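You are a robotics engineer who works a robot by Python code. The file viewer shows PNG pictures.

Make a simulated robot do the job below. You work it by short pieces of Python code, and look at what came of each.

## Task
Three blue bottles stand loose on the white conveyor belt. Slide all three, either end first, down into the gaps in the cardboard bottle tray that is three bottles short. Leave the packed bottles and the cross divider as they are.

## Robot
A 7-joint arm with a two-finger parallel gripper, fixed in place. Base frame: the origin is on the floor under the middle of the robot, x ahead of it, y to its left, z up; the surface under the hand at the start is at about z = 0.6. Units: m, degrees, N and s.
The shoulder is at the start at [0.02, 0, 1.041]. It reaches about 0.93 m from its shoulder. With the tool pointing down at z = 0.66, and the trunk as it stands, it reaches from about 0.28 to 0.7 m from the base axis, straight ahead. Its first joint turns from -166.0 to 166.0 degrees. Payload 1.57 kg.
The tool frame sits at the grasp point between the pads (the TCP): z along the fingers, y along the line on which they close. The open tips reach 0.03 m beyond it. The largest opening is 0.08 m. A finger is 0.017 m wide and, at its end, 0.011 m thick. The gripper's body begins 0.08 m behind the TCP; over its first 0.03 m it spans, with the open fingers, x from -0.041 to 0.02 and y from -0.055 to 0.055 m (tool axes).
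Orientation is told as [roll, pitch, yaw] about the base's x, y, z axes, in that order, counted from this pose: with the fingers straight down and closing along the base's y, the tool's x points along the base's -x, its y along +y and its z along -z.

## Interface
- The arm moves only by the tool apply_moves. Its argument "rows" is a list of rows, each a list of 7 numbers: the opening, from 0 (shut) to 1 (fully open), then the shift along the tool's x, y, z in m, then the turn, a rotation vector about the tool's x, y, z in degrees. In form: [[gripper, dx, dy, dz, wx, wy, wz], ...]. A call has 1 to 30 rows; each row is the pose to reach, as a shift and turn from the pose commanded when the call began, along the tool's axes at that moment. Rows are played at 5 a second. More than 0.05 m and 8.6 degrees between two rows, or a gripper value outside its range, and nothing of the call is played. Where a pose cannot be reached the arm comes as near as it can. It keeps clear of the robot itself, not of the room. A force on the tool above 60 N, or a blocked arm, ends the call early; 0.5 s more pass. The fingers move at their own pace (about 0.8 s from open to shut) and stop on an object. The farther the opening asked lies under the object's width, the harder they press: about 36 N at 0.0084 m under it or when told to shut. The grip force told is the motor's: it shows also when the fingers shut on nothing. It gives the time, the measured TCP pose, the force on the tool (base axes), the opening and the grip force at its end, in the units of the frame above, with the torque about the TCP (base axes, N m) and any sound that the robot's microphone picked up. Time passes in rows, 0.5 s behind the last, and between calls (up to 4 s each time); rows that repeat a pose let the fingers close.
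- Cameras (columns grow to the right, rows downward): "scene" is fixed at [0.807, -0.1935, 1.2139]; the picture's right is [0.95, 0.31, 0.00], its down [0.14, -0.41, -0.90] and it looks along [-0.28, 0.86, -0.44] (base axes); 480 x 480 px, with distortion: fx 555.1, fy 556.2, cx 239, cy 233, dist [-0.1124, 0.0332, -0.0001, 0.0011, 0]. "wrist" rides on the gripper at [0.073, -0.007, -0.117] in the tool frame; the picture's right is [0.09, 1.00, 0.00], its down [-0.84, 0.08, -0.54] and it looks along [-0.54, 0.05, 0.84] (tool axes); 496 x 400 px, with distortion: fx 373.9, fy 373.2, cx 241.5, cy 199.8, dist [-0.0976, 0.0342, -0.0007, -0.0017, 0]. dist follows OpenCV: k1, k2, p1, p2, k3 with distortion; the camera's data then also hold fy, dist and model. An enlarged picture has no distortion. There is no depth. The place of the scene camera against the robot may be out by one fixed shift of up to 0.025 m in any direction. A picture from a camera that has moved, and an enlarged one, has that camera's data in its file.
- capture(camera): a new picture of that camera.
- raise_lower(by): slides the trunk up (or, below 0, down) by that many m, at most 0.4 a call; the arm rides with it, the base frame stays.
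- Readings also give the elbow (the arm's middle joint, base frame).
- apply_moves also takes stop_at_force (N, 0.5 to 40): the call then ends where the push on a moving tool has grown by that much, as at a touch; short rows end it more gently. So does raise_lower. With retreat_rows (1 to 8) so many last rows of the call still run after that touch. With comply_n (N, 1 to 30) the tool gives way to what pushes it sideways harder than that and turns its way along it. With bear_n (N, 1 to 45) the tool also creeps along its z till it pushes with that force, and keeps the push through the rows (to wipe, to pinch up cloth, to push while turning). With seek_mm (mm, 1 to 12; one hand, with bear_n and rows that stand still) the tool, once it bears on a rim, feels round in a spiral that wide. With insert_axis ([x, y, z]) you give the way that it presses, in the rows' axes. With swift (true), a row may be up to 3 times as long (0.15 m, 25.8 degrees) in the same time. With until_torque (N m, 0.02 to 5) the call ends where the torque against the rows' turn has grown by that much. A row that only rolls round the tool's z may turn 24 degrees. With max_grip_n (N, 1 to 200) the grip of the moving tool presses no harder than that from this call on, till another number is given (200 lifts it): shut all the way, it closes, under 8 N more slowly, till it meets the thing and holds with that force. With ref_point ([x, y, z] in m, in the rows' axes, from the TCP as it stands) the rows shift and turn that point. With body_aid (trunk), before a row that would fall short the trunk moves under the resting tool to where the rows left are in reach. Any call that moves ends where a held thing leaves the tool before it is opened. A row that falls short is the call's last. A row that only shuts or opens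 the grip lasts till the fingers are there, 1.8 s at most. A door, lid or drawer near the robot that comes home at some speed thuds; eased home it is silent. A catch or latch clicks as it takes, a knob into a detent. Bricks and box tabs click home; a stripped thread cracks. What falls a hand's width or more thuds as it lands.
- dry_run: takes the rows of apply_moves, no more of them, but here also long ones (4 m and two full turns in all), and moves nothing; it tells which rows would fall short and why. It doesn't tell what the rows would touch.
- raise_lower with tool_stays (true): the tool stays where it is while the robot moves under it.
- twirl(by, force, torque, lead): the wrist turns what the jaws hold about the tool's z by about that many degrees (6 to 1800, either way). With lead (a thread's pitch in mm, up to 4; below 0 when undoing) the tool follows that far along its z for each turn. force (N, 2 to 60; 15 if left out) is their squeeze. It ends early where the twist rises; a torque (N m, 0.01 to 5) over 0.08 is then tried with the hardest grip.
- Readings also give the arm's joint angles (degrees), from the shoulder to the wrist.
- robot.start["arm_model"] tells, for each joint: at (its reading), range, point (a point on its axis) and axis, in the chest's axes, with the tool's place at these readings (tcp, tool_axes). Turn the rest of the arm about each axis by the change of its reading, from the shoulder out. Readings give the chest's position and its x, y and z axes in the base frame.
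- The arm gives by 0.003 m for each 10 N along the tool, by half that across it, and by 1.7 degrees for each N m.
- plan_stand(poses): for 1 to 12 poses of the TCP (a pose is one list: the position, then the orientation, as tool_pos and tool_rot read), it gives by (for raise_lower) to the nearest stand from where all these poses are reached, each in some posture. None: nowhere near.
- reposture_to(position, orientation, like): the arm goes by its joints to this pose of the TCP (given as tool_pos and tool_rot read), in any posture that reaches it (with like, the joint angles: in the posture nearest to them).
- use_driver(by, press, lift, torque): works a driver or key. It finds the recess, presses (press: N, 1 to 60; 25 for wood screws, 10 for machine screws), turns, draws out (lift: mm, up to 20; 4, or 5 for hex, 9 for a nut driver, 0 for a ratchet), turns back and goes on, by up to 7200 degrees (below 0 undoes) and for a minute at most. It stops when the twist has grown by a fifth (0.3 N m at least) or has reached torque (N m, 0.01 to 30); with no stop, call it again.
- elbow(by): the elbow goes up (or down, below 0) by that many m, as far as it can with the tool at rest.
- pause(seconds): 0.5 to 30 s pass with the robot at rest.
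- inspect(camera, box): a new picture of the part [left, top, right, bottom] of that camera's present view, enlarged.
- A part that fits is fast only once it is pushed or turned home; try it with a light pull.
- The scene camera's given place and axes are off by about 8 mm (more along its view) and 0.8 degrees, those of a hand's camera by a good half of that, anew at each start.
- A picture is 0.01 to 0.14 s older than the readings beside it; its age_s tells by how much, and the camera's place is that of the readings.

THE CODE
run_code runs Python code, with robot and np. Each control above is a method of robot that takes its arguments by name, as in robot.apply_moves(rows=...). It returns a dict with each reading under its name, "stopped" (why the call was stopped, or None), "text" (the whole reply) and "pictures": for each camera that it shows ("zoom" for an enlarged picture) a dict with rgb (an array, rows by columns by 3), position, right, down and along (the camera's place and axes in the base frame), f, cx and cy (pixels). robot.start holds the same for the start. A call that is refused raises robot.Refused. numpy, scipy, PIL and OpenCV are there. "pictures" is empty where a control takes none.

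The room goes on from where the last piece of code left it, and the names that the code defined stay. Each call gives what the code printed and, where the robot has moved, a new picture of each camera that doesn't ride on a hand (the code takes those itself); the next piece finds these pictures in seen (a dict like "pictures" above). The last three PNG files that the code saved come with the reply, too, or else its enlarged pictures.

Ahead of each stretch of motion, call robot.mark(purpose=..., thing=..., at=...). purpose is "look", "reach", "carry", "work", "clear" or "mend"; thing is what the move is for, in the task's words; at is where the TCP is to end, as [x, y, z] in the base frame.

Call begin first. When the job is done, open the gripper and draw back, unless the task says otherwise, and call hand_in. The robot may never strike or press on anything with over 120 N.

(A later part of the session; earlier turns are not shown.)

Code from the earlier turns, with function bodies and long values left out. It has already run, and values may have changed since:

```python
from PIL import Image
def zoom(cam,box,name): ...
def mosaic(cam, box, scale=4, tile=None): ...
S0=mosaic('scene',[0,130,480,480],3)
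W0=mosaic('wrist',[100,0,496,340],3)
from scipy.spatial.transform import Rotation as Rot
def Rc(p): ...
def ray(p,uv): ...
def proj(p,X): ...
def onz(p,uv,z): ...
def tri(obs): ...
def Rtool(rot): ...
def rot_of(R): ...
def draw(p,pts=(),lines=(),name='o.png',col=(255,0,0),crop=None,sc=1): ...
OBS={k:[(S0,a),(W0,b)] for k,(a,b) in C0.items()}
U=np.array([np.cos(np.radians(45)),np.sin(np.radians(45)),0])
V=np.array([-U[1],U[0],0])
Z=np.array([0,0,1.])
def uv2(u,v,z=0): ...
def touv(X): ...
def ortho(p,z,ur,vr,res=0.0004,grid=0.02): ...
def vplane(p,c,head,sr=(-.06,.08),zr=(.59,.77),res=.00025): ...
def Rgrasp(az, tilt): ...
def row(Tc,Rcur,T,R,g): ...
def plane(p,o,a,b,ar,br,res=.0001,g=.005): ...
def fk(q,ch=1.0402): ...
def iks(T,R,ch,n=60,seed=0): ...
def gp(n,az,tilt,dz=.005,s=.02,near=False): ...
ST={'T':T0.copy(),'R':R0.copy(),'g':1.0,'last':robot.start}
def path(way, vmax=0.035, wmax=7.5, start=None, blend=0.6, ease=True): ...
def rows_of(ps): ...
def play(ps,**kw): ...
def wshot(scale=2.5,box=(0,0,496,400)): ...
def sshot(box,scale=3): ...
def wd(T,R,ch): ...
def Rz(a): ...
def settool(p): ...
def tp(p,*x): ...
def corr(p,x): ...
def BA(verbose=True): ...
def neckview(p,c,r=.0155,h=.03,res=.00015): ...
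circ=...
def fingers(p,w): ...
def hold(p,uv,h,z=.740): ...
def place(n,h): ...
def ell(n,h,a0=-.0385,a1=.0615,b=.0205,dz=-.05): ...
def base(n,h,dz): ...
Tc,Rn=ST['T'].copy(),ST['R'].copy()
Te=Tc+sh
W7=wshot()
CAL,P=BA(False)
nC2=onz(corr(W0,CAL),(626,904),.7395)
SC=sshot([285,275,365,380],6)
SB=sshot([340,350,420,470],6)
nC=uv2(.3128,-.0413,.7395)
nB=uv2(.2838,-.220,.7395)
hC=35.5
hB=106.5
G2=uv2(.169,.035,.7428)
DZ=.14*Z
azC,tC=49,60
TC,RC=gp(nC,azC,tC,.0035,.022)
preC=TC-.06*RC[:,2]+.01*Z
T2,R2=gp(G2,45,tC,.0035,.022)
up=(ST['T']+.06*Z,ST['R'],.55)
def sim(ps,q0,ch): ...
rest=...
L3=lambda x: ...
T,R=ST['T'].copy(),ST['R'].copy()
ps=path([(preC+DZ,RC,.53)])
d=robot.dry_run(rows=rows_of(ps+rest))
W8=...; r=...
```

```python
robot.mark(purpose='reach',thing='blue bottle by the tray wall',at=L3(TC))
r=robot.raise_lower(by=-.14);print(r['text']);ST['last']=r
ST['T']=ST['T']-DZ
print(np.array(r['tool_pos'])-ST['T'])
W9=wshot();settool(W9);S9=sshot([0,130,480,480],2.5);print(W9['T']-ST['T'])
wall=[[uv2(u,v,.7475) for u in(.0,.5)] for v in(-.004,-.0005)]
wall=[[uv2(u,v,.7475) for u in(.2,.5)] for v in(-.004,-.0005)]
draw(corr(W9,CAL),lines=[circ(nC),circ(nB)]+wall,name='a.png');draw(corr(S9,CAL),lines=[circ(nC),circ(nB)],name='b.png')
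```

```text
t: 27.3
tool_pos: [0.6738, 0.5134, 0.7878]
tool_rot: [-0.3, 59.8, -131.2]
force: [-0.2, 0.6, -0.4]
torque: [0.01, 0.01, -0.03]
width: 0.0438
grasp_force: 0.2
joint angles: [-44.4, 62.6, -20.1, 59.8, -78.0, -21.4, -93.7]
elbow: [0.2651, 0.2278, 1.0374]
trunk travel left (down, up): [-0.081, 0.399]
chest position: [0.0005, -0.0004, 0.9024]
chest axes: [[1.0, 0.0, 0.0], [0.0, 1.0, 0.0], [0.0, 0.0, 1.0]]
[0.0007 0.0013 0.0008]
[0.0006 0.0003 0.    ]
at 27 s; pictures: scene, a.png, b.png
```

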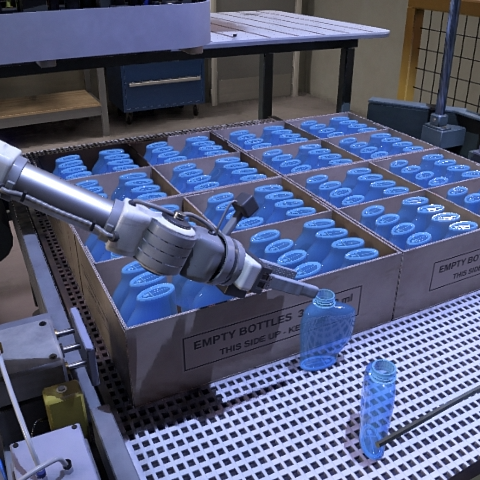

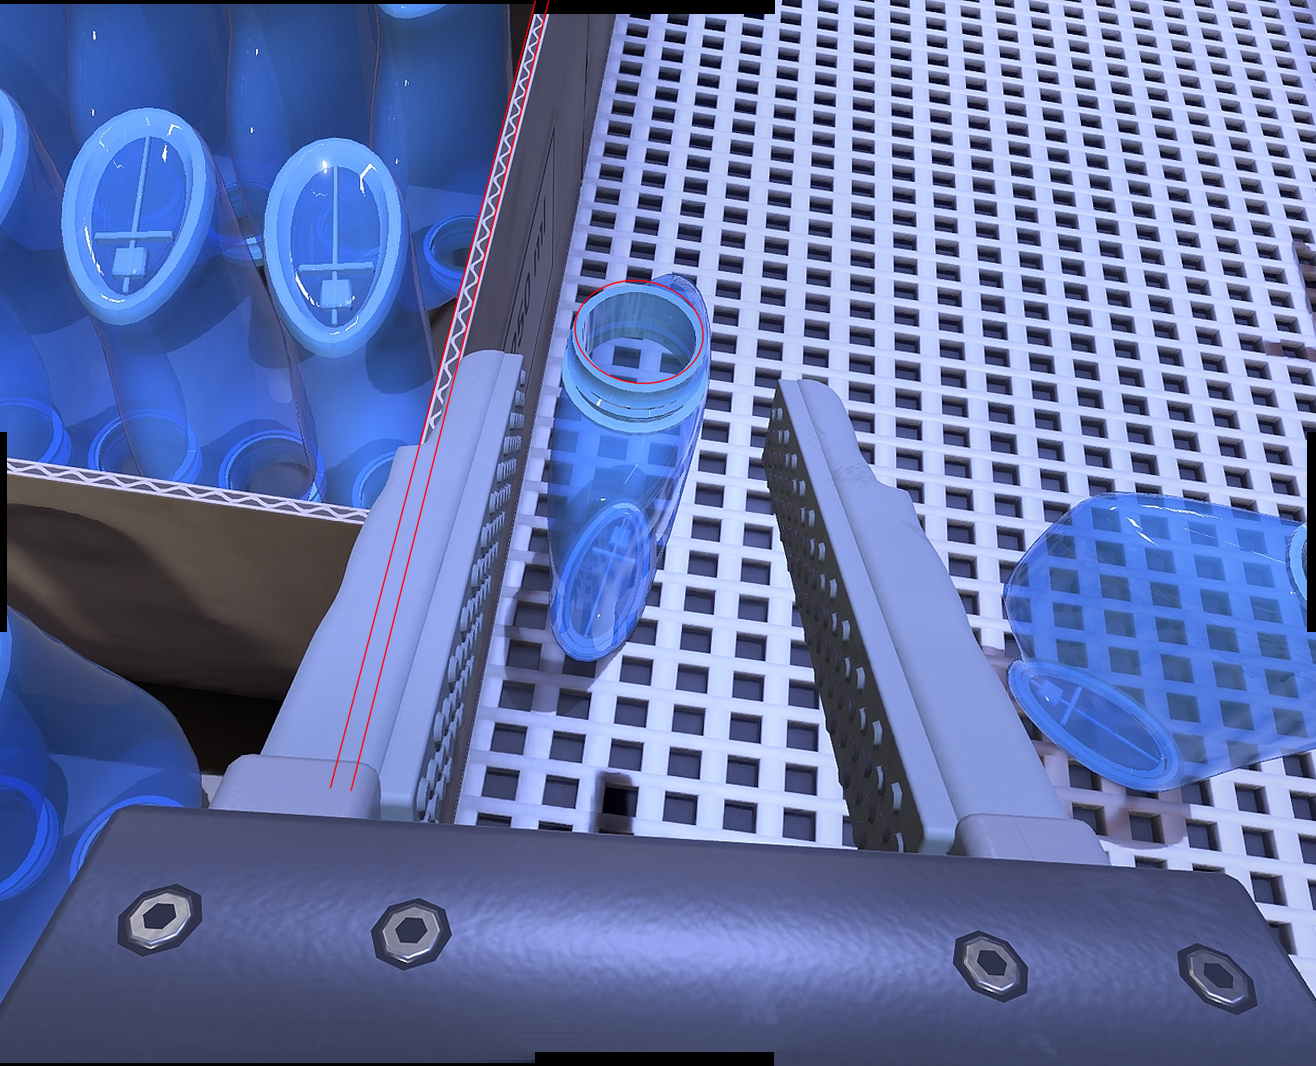

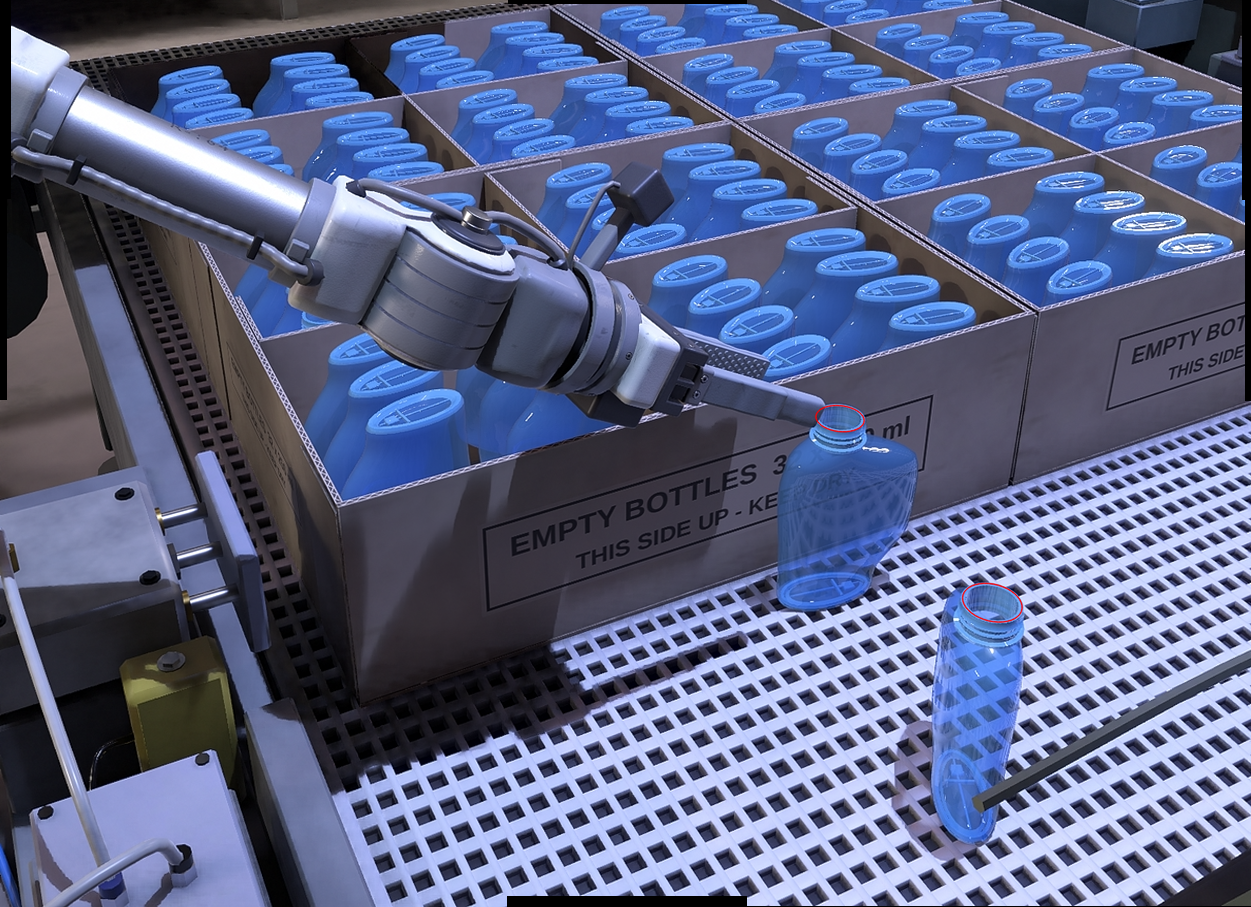

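```python
ST['T']=ST['T']+np.array([.0007,.0005,.0005])
n1=onz(corr(W9,CAL),(639,336),.7395);print(touv(n1));nC=(nC+2*n1)/3
TC,RC=gp(nC,azC,tC,.004,.022)
ps=path([(TC-.03*RC[:,2]+.003*Z,RC,.5),(TC,RC,.5)],start=(ST['T'],ST['R'],.5),vmax=.014)
d=robot.dry_run(rows=rows_of(ps));print(d['text'],wd(TC,RC,.9024))
if not d.get('would fall short'):
    robot.mark(purpose='reach',thing='blue bottle by the tray wall',at=L3(TC))
    r=play(ps)
    W10=wshot();settool(W10);S10=sshot([240,250,370,380],5)
    draw(corr(W10,CAL),lines=[circ(nC),fingers(W10,.04)]+wall,name='a.png');draw(corr(S10,CAL),lines=[circ(nC)],name='b.png')
```

```text
[ 0.311  -0.0415  0.7395]
every row is in reach 0.69
t: 29.1
tool_pos: [0.7036, 0.5505, 0.7453]
tool_rot: [-0.4, 59.8, -131.3]
force: [-0.4, -0.5, -0.4]
torque: [-0.02, 0.02, 0.04]
width: 0.0394
grasp_force: 0.1
joint angles: [-43.7, 78.5, -27.6, 35.0, -93.9, -22.5, -66.4]
elbow: [0.2895, 0.2361, 0.9449]
joints allow a turn about the tool's z of: [240.0, -130.0]
trunk travel left (down, up): [-0.081, 0.399]
chest position: [0.0005, -0.0004, 0.9024]
chest axes: [[1.0, 0.0, 0.0], [0.0, 1.0, 0.0], [0.0, 0.0, 1.0]]
err mm [-2.8  0.1 -1.2] deg [-0.02  0.28  0.05]
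at 29 s; pictures: scene, a.png, b.png
```

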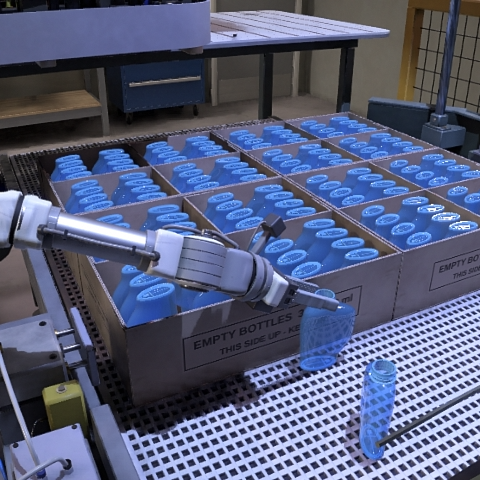

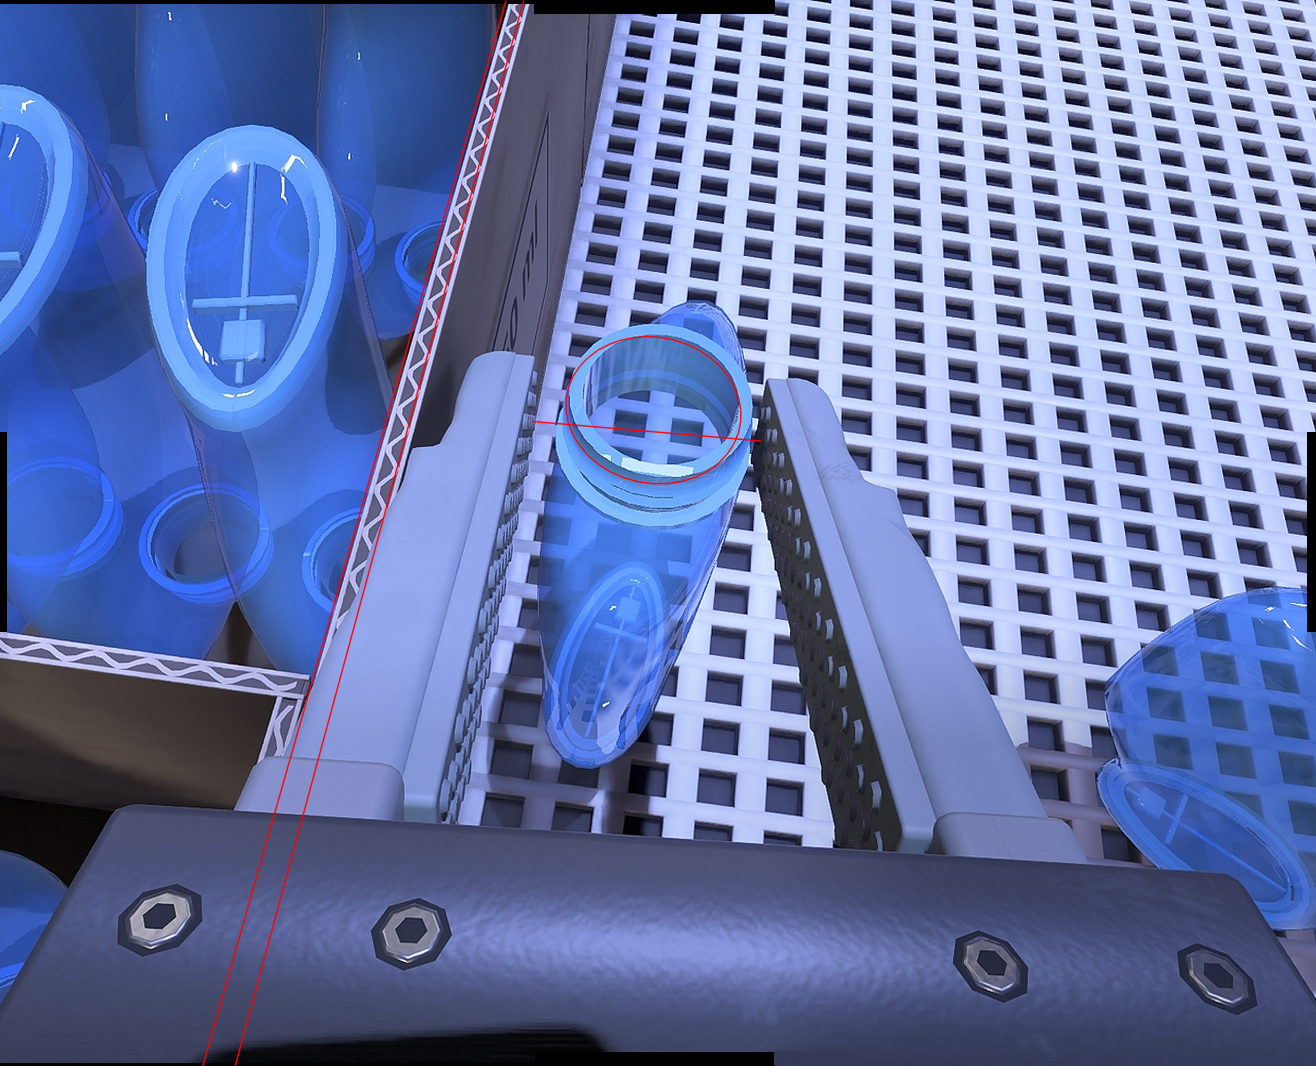

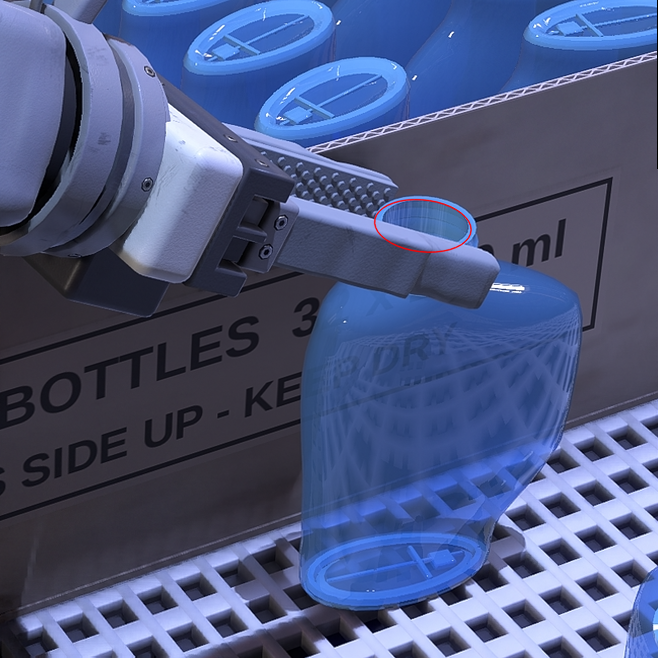

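```python
def intool(p,uv,z=.7395):
    n=onz(corr(p,CAL[:12]),uv,z+(p['T'][2]-ST['T'][2]));return p['R'].T@(n-p['T'])
nt=intool(W10,(659,400));want=RC.T@(nC-TC);e=RC@(nt-want);print(nt,want,e);e[2]=0
ST['T']=ST['T']-np.array([.0007,.0005,.0003])
Tg=ST['T']+e
robot.mark(purpose='reach',thing='blue bottle by the tray wall',at=L3(Tg))
r=play([(Tg,RC,.5),(Tg,RC,0.)],max_grip_n=20)
W11=wshot();settool(W11);S11=sshot([240,250,370,380],5)
draw(corr(W11,CAL),lines=[fingers(W11,.03)],name='a.png');draw(corr(S11,CAL),lines=[circ(nC)],name='b.png')
```

```text
[0.0054 0.0016 0.0232] [0.0035 0.     0.02  ] [0.0037 0.0018 0.0001]
t: 30.3
tool_pos: [0.7085, 0.5511, 0.7461]
tool_rot: [0.0, 60.1, -130.9]
force: [-0.3, 0.7, 2.0]
torque: [0.0, 0.02, -0.01]
width: 0.0295
grasp_force: 20.4
joint angles: [-43.1, 80.3, -29.4, 31.3, -95.7, -23.0, -62.5]
elbow: [0.295, 0.2366, 0.9311]
joints allow a turn about the tool's z of: [230.0, -110.0]
trunk travel left (down, up): [-0.081, 0.399]
chest position: [0.0004, -0.0004, 0.9024]
chest axes: [[1.0, 0.0, 0.0001], [0.0, 1.0, 0.0001], [-0.0001, -0.0001, 1.0]]
err mm [-0.9 -0.6 -0.1] deg [ 0.08 -0.07  0.1 ]
at 30 s; pictures: scene, a.png, b.png
```

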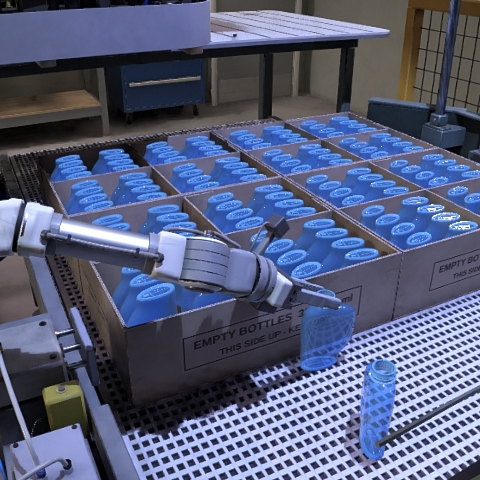

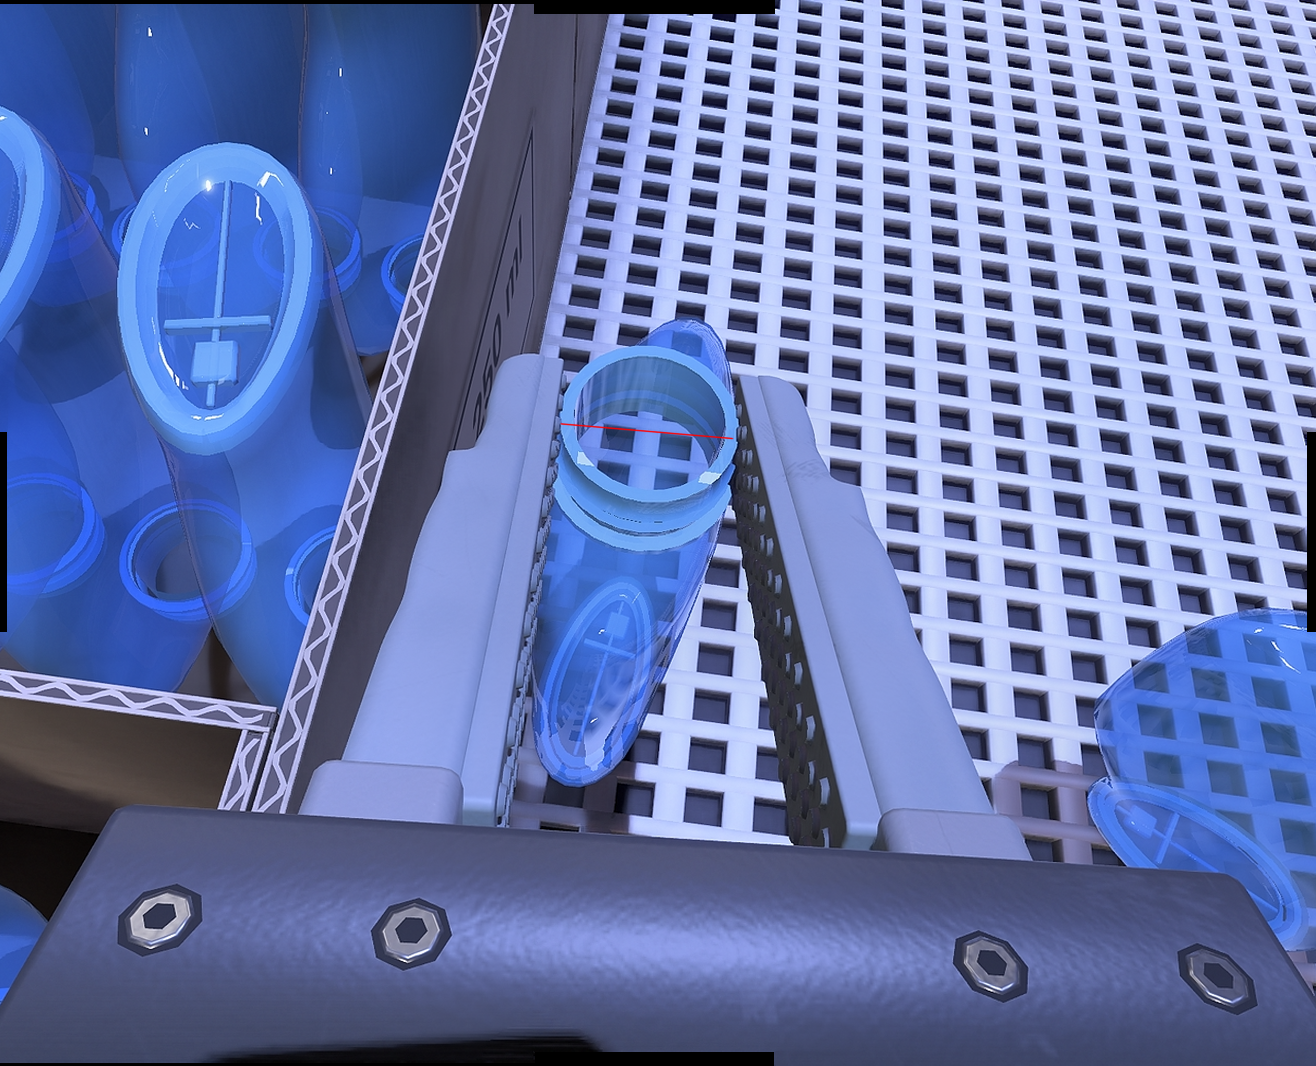

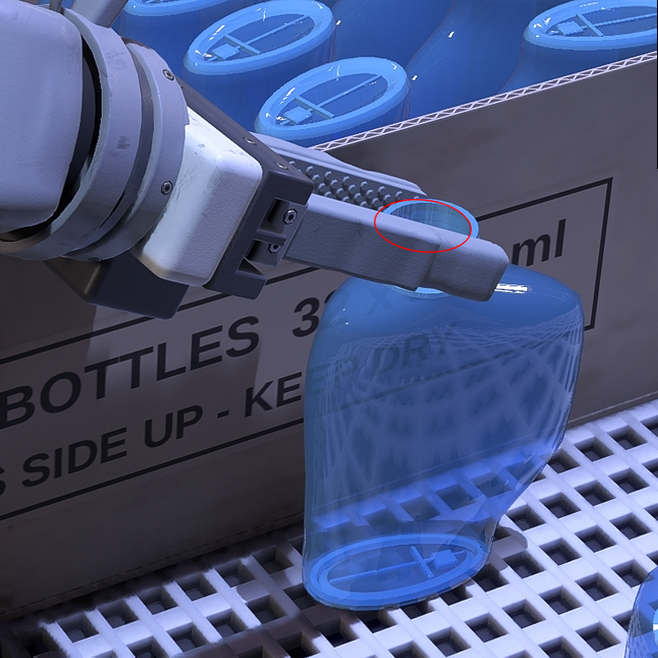

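```python
H=hold(W11,(649,423),hC);print(H['n'])
n0=ST['T']+ST['R']@H['n'];zg=ST['T'][2];print(touv(n0))
h2=32.5
way=[(*place(n0+.05*Z-.012*U,hC),0),(*place(n0+.185*Z-.07*U,hC),0),(*place(G2+.18*Z-.015*V+.012*U,h2),0),(*place(G2+.16*Z,h2),0)]
ps=path(way,vmax=.028,blend=.6)
for T,R,g in ps: print(touv(T+R@H['n']),wd(T,R,.9024))
rest=[(*place(G2+z*Z,h2),0) for z in(.12,.08,.04,0)]
print(np.round(sim(ps+rest,ST['last']['joint angles'],.9024)))
d=robot.dry_run(rows=rows_of(ps+rest));print(d['text'])
ok=all(not(touv(T+R@H['n'])[1]>-.033 and (T+R@H['n'])[2]<.897) for T,R,g in ps)
if ok and not d.get('would fall short'):
    robot.mark(purpose='carry',thing='second blue bottle',at=L3(place(G2,h2)[0]))
    r=play(ps)
    W12=wshot();settool(W12);S12=sshot([100,110,330,340],4)
    wall=[[uv2(u,v,.7475) for u in(.1,.5)] for v in(-.004,-.0005)]
    draw(corr(W12,CAL),pts=list(P.values()),lines=wall,name='a.png');draw(corr(S12,CAL),lines=[circ(G2+.16*Z),[G2+.16*Z,G2],base(G2+.16*Z,h2,-.138)],name='b.png')
```

```text
[ 0.0034 -0.      0.0183]
[ 0.3131 -0.0427  0.74  ]
[ 0.3105 -0.0427  0.7507] 0.69
[ 0.3052 -0.0427  0.7722] 0.684
[ 0.2969 -0.0427  0.7984] 0.676
[ 0.2865 -0.0427  0.824 ] 0.666
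[ 0.2756 -0.0427  0.8494] 0.658
[ 0.2647 -0.0427  0.8747] 0.65
[ 0.2536 -0.0424  0.8998] 0.643
[ 0.2407 -0.0376  0.9189] 0.634
[ 0.2233 -0.0225  0.924 ] 0.615
[ 0.2041 -0.0033  0.9235] 0.593
[0.1859 0.0154 0.9199] 0.573
[0.1741 0.0288 0.9098] 0.558
[0.169  0.035  0.9028] 0.551
[[ -44.   78.  -29.   34.  -95.  -23.  -64.]
 [ -44.   74.  -28.   38.  -95.  -24.  -66.]
 [ -45.   70.  -28.   43.  -94.  -24.  -68.]
 [ -46.   65.  -28.   49.  -94.  -25.  -69.]
 [ -47.   61.  -28.   53.  -95.  -26.  -70.]
 [ -48.   58.  -29.   56.  -96.  -27.  -70.]
 [ -49.   54.  -30.   59.  -97.  -28.  -68.]
 [ -51.   51.  -31.   63.  -98.  -28.  -69.]
 [ -53.   46.  -30.   69.  -96.  -25.  -72.]
 [ -56.   42.  -29.   76.  -93.  -21.  -76.]
 [ -58.   39.  -27.   82.  -87.  -16.  -83.]
 [ -59.   38.  -26.   86.  -78.  -15.  -93.]
 [ -61.   38.  -27.   88.  -72.  -15.  -98.]
 [ -65.   42.  -33.   90.  -57.  -19. -109.]
 [ -67.   48.  -37.   91.  -47.  -24. -115.]
 [ -69.   53.  -39.   91.  -39.  -28. -119.]
 [ -69.   58.  -40.   91.  -33.  -31. -121.]]
every row is in reach
t: 33.2
tool_pos: [0.5515, 0.5037, 0.9097]
tool_rot: [-0.2, 60.1, -134.2]
force: [-0.7, 0.5, -0.9]
torque: [-0.02, 0.01, -0.02]
width: 0.0294
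grasp_force: 20.1
joint angles: [-60.6, 37.5, -26.7, 87.9, -71.6, -14.7, -98.3]
elbow: [0.1537, 0.2061, 1.1679]
joints allow a turn about the tool's z of: [360.0, -140.0]
trunk travel left (down, up): [-0.081, 0.399]
chest position: [0.0005, -0.0004, 0.9024]
chest axes: [[1.0, 0.0, 0.0], [0.0, 1.0, 0.0], [0.0, 0.0, 1.0]]
err mm [-0.4 -1.7  0.7] deg [ 0.14  0.   -0.03]
at 33 s; pictures: scene, a.png, b.png
```

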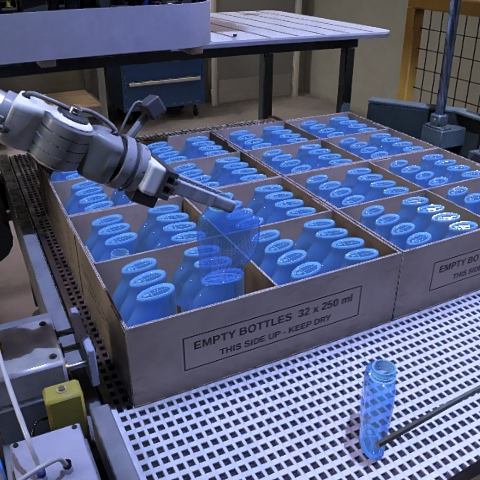

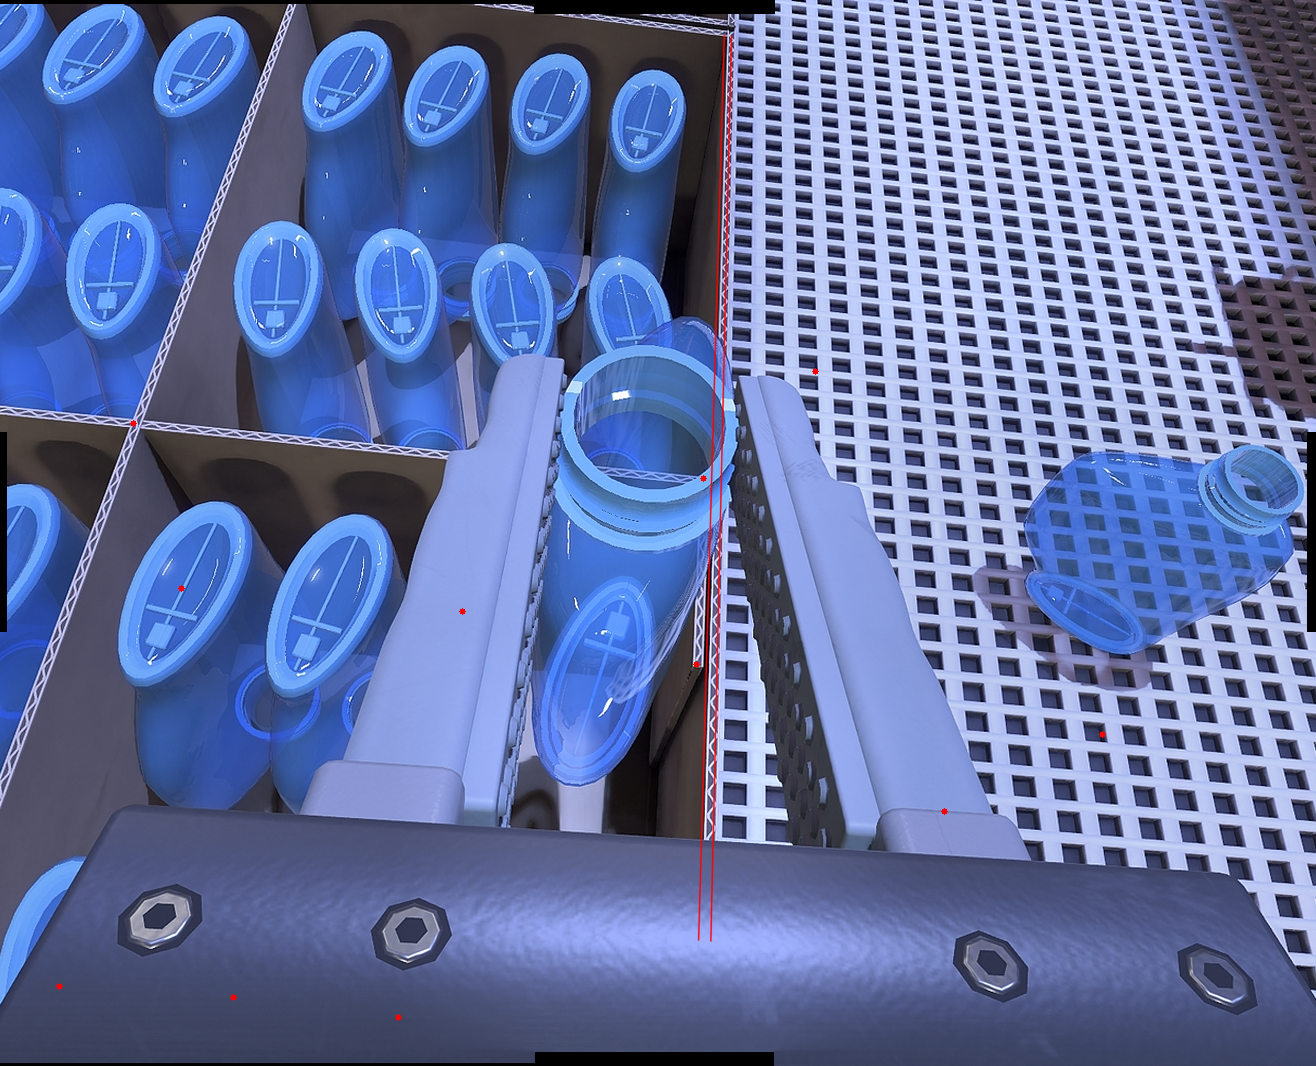

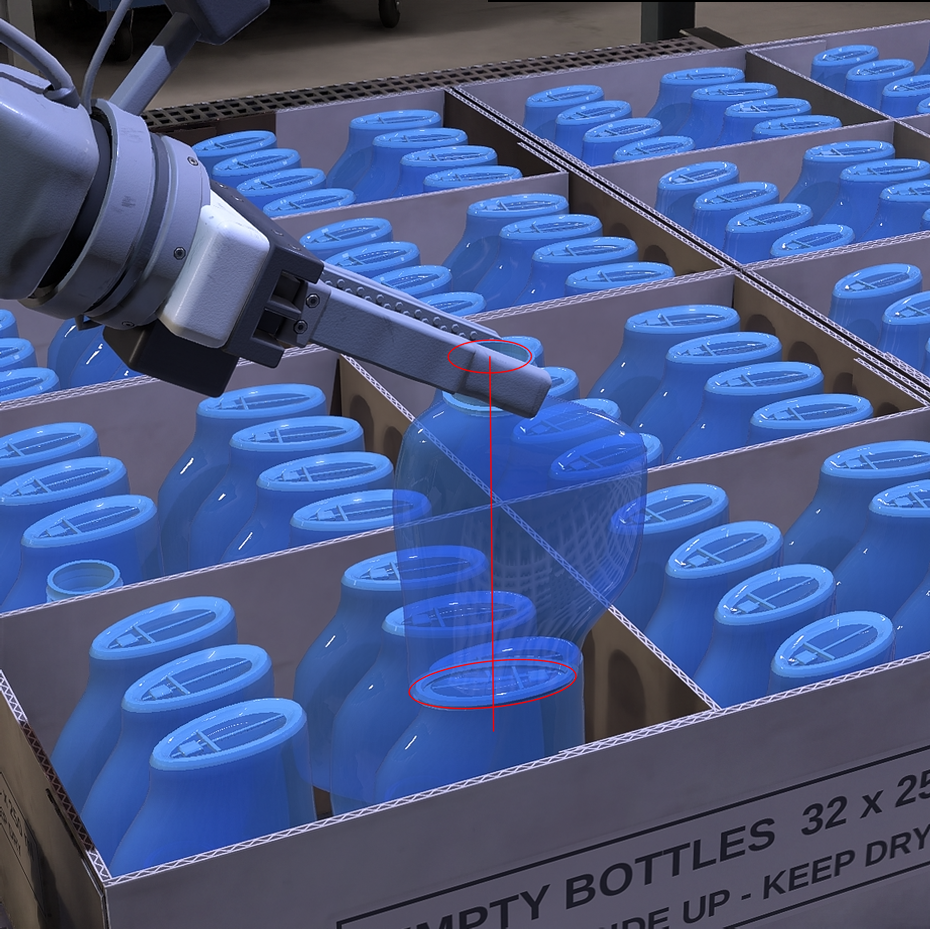

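```python
q=corr(W12,CAL);nh=tp(W12,*H['n']);print(touv(nh),touv(onz(q,(595,672),nh[2]-.137)),touv(onz(q,(698,666),.7475)),touv(onz(q,(135,424),.7475)))
Tc,Rn=ST['T'].copy(),ST['R'].copy()
Te=Tc+.0005*V;Te[2]=zg+.0035
robot.mark(purpose='carry',thing='second blue bottle',at=L3(Te))
r=play(path([(Te+.022*Z,Rn,0)],vmax=.017))
W13=wshot();settool(W13);S13=sshot([80,200,280,340],4)
def fing(T,R,w):
    L=[]
    for s in(-1,1):
        L.append([T+R@np.array([x,s*(w/2+y),z]) for x,y,z in[(-.0105,.0145,-.02),(-.0105,.0145,-.005),(-.0085,.011,-.005),(-.0085,.011,.03),(.0085,.011,.03),(.0085,0,.03)]])
    return L
Lf=[[np.r_[x[:2],.7475 if i else .7425] for x in l] for i,l in enumerate(fing(W13['T'],W13['R'],.036))]
print([touv(x) for l in fing(W13['T']-.022*Z,W13['R'],.036) for x in l])
draw(corr(W13,CAL),pts=list(P.values()),lines=wall+Lf+[base(P['b4'],218,0)],name='a.png');draw(corr(S13,CAL),pts=list(P.values()),name='b.png')
```

```text
[0.1687 0.0331 0.9034] [0.1702 0.0356 0.7664] [0.1816 0.0021 0.7475] [0.2516 0.2017 0.7475]
t: 35.6
tool_pos: [0.5501, 0.5061, 0.7731]
tool_rot: [-0.3, 60.1, -134.2]
force: [-0.6, -0.6, -0.6]
torque: [0.02, 0.01, 0.01]
width: 0.0294
grasp_force: 19.8
joint angles: [-68.8, 55.2, -39.0, 91.1, -36.3, -28.8, -120.3]
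elbow: [0.1521, 0.2817, 1.0849]
joints allow a turn about the tool's z of: [360.0, -130.0]
trunk travel left (down, up): [-0.081, 0.399]
chest position: [0.0005, -0.0004, 0.9024]
chest axes: [[1.0, 0.0, 0.0], [0.0, 1.0, 0.0], [0.0, 0.0, 1.0]]
err mm [-1.4  0.4  1.4] deg [0.18 0.04 0.06]
[array([0.1279, 0.067 , 0.7521]), array([0.1409, 0.0673, 0.7446]), array([0.142 , 0.0638, 0.7464]), array([0.1723, 0.0643, 0.7289]), array([0.1808, 0.0645, 0.7436]), array([0.181 , 0.0535, 0.7437]), array([0.1291, 0.0021, 0.7523]), array([0.1421, 0.0023, 0.7448]), array([0.1431, 0.0058, 0.7465]), array([0.1734, 0.0063, 0.729 ]), array([0.1819, 0.0065, 0.7438]), array([0.1817, 0.0175, 0.7437])]
at 36 s; pictures: scene, a.png, b.png
```

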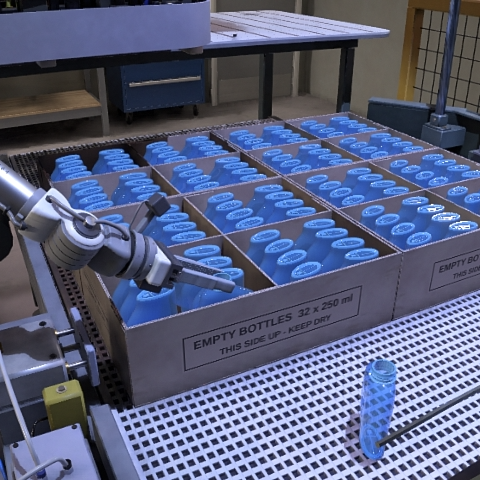

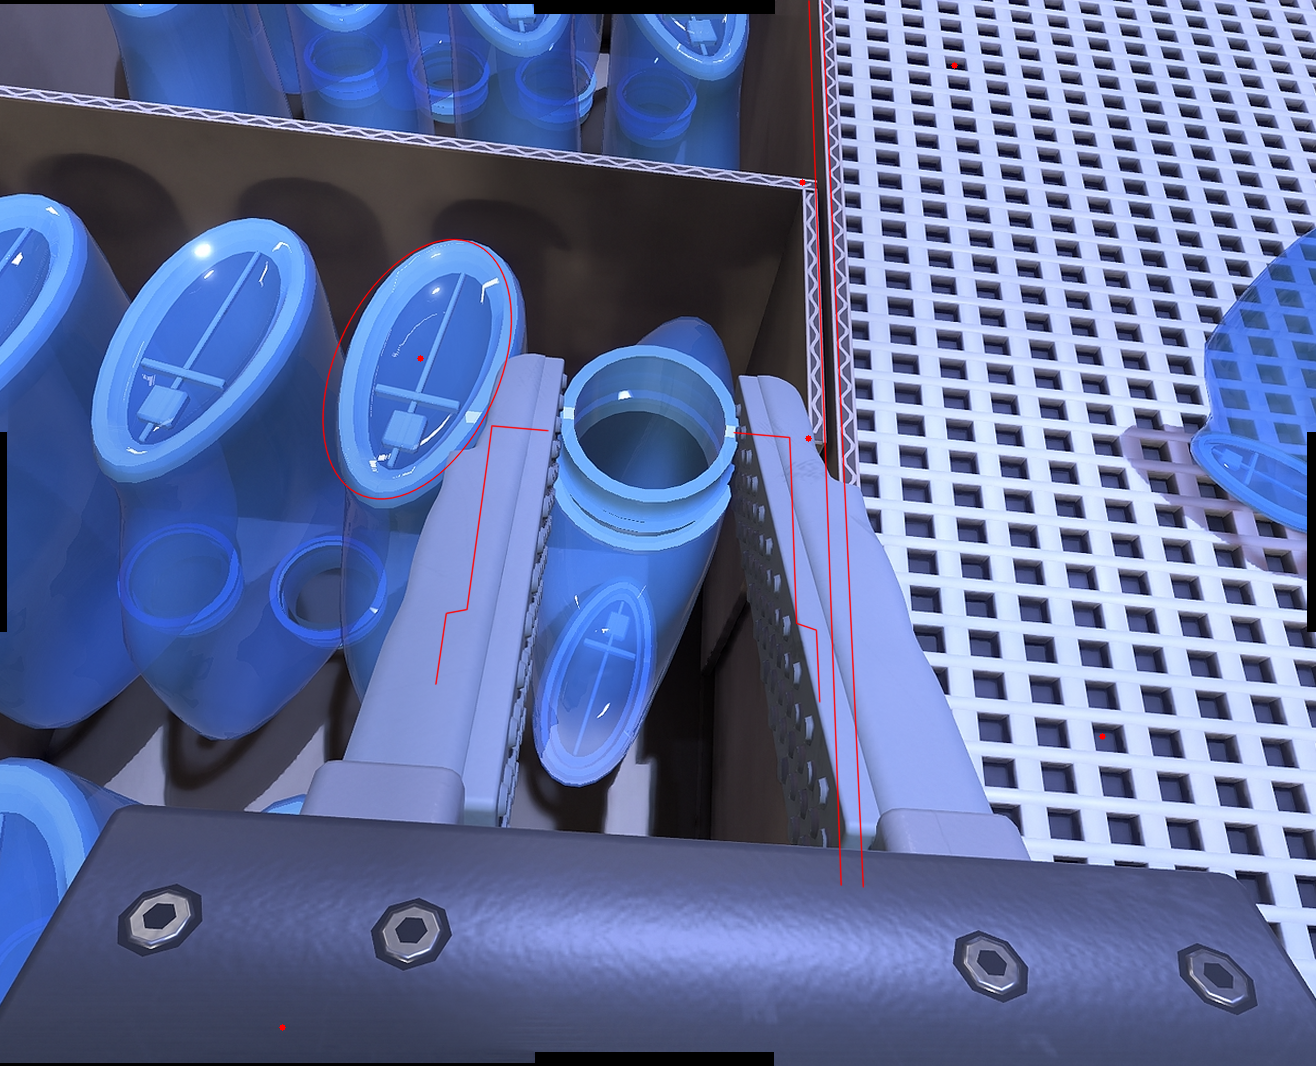

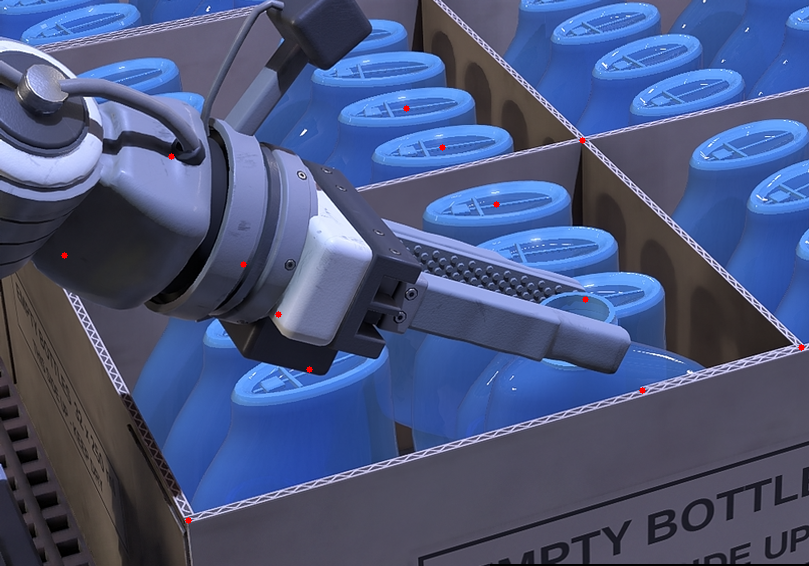

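```python
Te=Te-.002*V-.003*U
robot.mark(purpose='carry',thing='second blue bottle',at=L3(Te))
r=play([(Te+z*Z,Rn,0) for z in(.017,.012,.007,.003,.001,-.001)],stop_at_force=3)
W14=wshot();settool(W14);S14=sshot([80,200,280,340],4);print(W14['T'],Te)
Lf=[[np.r_[x[:2],.7475 if i else .7425] for x in l] for i,l in enumerate(fing(W14['T'],W14['R'],.036))]
draw(corr(W14,CAL),pts=list(P.values()),lines=Lf,name='a.png');draw(corr(S14,CAL),pts=list(P.values()),name='b.png')
```

```text
t: 37.7
tool_pos: [0.551, 0.5022, 0.7496]
tool_rot: [-0.2, 60.1, -134.2]
force: [-0.4, -0.1, -0.3]
torque: [0.01, -0.01, 0.01]
width: 0.0294
grasp_force: 20.3
joint angles: [-68.9, 58.0, -39.8, 91.3, -33.1, -31.1, -121.8]
elbow: [0.1552, 0.2931, 1.0714]
joints allow a turn about the tool's z of: [360.0, -130.0]
trunk travel left (down, up): [-0.082, 0.398]
chest position: [0.0005, -0.0004, 0.9024]
chest axes: [[1.0, 0.0, 0.0], [0.0, 1.0, 0.0], [0.0, 0.0, 1.0]]
stopped in row 6: the force on the tool changed by as much as was asked; the commanded pose now lies on the row's line, as far along as the tool got
err mm [0.2 0.  0.9] deg [ 0.14  0.   -0.03]
[0.5515 0.5016 0.7504] [0.5508 0.5022 0.7497]
at 38 s; pictures: scene, a.png, b.png
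```

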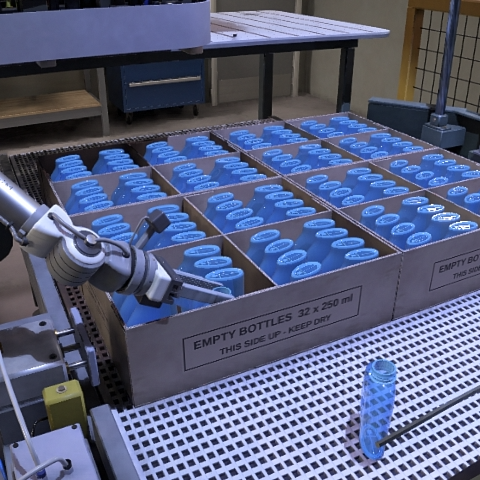

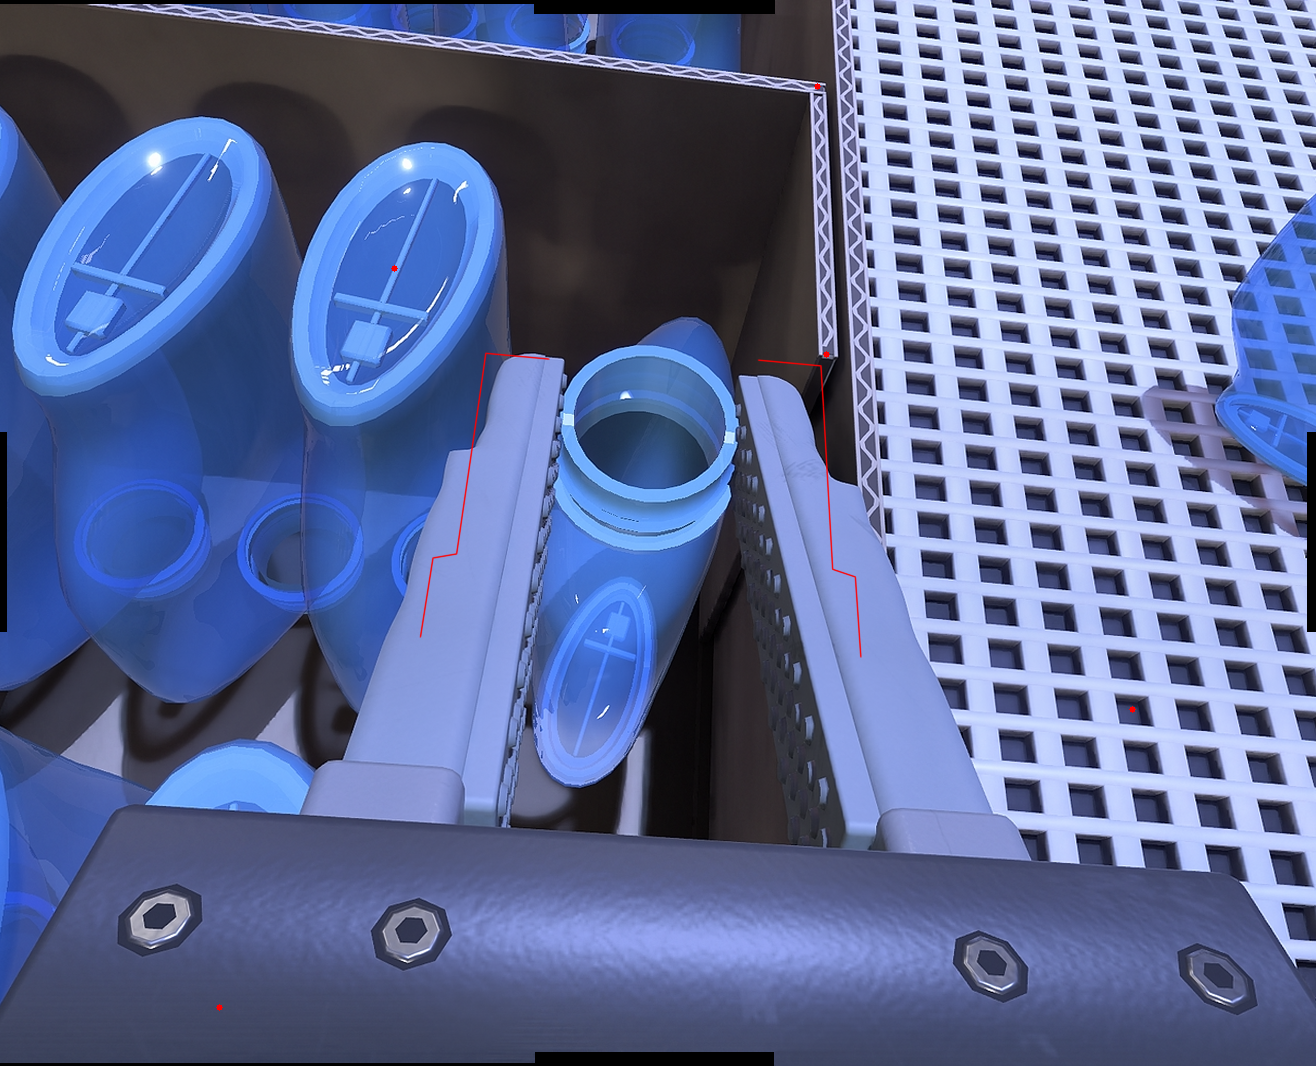

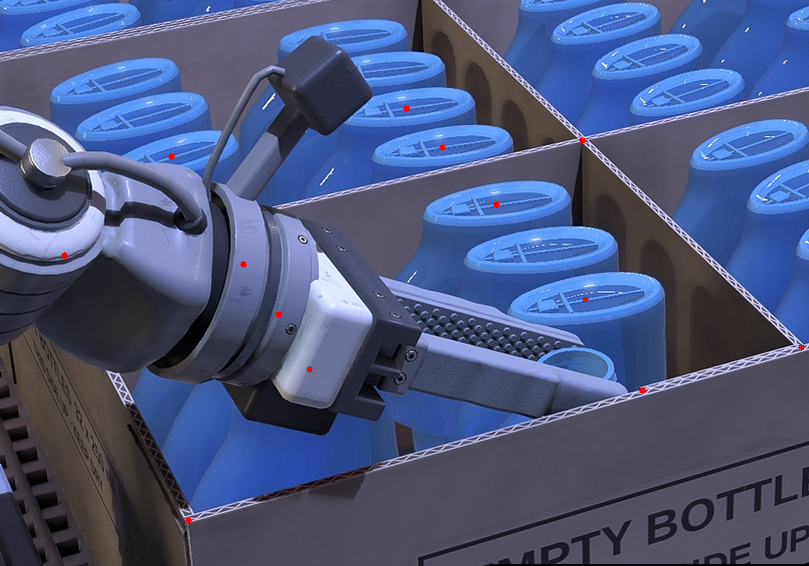

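```python
ST['T']=Te.copy();ST['R']=Rn
print([onz(corr(p,CAL),uv,.7395) for p,uv in((W8,(1091,718)),(W12,(1264,483)),(S0,(1190,721)))],nB)
G1=uv2(.055,.027,.7428)
upT=Te+.04*Z-.008*U
for azB,tB in((20,62),(23,61.5),(26,61.5),(30,61.5)):
    TB,RB=gp(nB,azB,tB,.003,.022);preB=TB-.06*RB[:,2]+.01*Z
    T1,R1=gp(G1,azB-hB+50,tB,.003,.022)
    ps=path([(preB,RB,.6)],start=(upT,Rn,.46))
    ps2=[(TB-.03*RB[:,2],RB,.6),(TB,RB,.6)]
    ps3=path([(TB+.05*Z-.012*U,RB,0),(*gp(uv2(.19,-.13,.92),azB-15,tB,.003,.022),0),(T1+.18*Z-.015*V+.012*U,R1,0),(T1+.16*Z,R1,0)],start=(TB,RB,0),vmax=.045)+[(T1+z*Z,R1,0) for z in(.1,.05,0)]
    al=[(upT,Rn,.46)]+ps+ps2+ps3
    print(azB,len(al),wd(TB,RB,.9024),robot.dry_run(rows=rows_of(al))['text'])
    Q=sim(al,ST['last']['joint angles'],.9024)
    for i in list(range(0,len(Q),3))+[len(ps)+2]:print('  ',i,np.round(Q[i]),fk(Q[i],.9024)[2][3].round(3))
```

```text
[array([0.8264, 0.419 , 0.7395]), array([0.8228, 0.416 , 0.7395]), array([0.8254, 0.4196, 0.7395])] [0.8255 0.4188 0.7395]
20 28 0.693 every row is in reach
   0 [ -69.   52.  -40.   94.  -38.  -29. -120.] [0.146 0.274 1.103]
   3 [ -64.   55.  -40.   87.  -38.  -24. -117.] [0.178 0.27  1.085]
   6 [ -54.   61.  -36.   74.  -40.  -15. -111.] [0.229 0.253 1.055]
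   9 [ -44.   65.  -28.   60.  -46.   -3. -108.] [0.276 0.223 1.029]
   12 [ -29.   76.    1.   35.  -52.   12. -125.] [0.331 0.176 0.959]
   15 [ -44.   56.  -19.   60.  -52.   13. -105.] [0.257 0.213 1.076]
   18 [-60.  47. -27.  69. -50.  33. -94.] [0.176 0.238 1.126]
   21 [-71.  51. -29.  62. -44.  63. -83.] [0.133 0.276 1.108]
   24 [-76.  54. -29.  59. -39.  79. -76.] [0.111 0.297 1.089]
   27 [-76.  67. -28.  62. -38.  70. -63.] [0.119 0.33  1.015]
   11 [ -29.   79.    3.   31.  -52.   13. -127.] [0.335 0.177 0.936]
23 28 0.693 every row is in reach
   0 [ -69.   52.  -40.   94.  -38.  -29. -120.] [0.146 0.274 1.103]
   3 [ -63.   55.  -39.   87.  -39.  -25. -116.] [0.181 0.267 1.086]
   6 [ -52.   60.  -35.   74.  -44.  -17. -109.] [0.234 0.247 1.059]
   9 [ -41.   64.  -24.   61.  -54.   -6. -104.] [0.284 0.21  1.035]
   12 [ -25.   76.   14.   36.  -63.   12. -128.] [0.342 0.157 0.959]
   15 [ -38.   55.   -8.   61.  -65.   14. -101.] [0.27  0.189 1.084]
   18 [-52.  44. -13.  71. -64.  34. -89.] [0.194 0.21  1.14 ]
   21 [-64.  46. -15.  66. -56.  64. -79.] [0.152 0.251 1.128]
   24 [-70.  50. -15.  63. -51.  79. -71.] [0.13  0.275 1.111]
   27 [-70.  63. -15.  66. -52.  71. -57.] [0.142 0.313 1.038]
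   11 [ -25.   79.   17.   31.  -62.   13. -131.] [0.344 0.159 0.936]
26 28 0.692 every row is in reach
   0 [ -69.   52.  -40.   94.  -38.  -29. -120.] [0.146 0.274 1.103]
   3 [ -62.   55.  -39.   87.  -40.  -26. -116.] [0.183 0.266 1.087]
   6 [ -51.   60.  -35.   75.  -46.  -19. -109.] [0.239 0.243 1.059]
   9 [ -40.   64.  -25.   61.  -60.  -10. -100.] [0.287 0.206 1.035]
   12 [ -20.   77.   28.   36.  -73.   13. -131.] [0.352 0.136 0.955]
   15 [-29.  54.   8.  62. -83.  17. -96.] [0.29  0.156 1.087]
   18 [-40.  42.   6.  74. -79.  38. -85.] [0.221 0.174 1.148]
   21 [-53.  44.   5.  70. -71.  68. -75.] [0.183 0.22  1.14 ]
   24 [-60.  47.   5.  67. -66.  83. -67.] [0.162 0.249 1.124]
   27 [-61.  60.   4.  70. -69.  76. -52.] [0.181 0.288 1.052]
   11 [ -20.   80.   30.   32.  -72.   14. -135.] [0.352 0.141 0.933]
30 28 0.692 every row is in reach
   0 [ -69.   52.  -40.   94.  -38.  -29. -120.] [0.146 0.274 1.103]
   3 [ -62.   55.  -38.   87.  -42.  -27. -116.] [0.186 0.263 1.088]
   6 [ -50.   60.  -35.   74.  -50.  -22. -108.] [0.244 0.237 1.06 ]
   9 [-40.  64. -29.  61. -64. -16. -96.] [0.289 0.205 1.031]
   12 [-36.  78. -34.  36. -96. -17. -54.] [0.32  0.198 0.95 ]
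   15 [-51.  59. -39.  63. -99. -11. -50.] [0.241 0.236 1.066]
   18 [ -79.   65.  -78.   76. -117.  -24.   -1.] [0.114 0.318 1.049]
   21 [ -92.   82. -101.   74. -131.  -51.   40.] [0.043 0.357 0.96 ]
   24 [ -97.   87. -106.   72. -136.  -66.   55.] [0.011 0.361 0.928]
   27 [ -99.  101.  -98.   75. -130.  -60.   65.] [0.001 0.356 0.837]
   11 [-36.  81. -36.  32. -98. -17. -50.] [0.325 0.194 0.929]
at 38 s; pictures: scene
```

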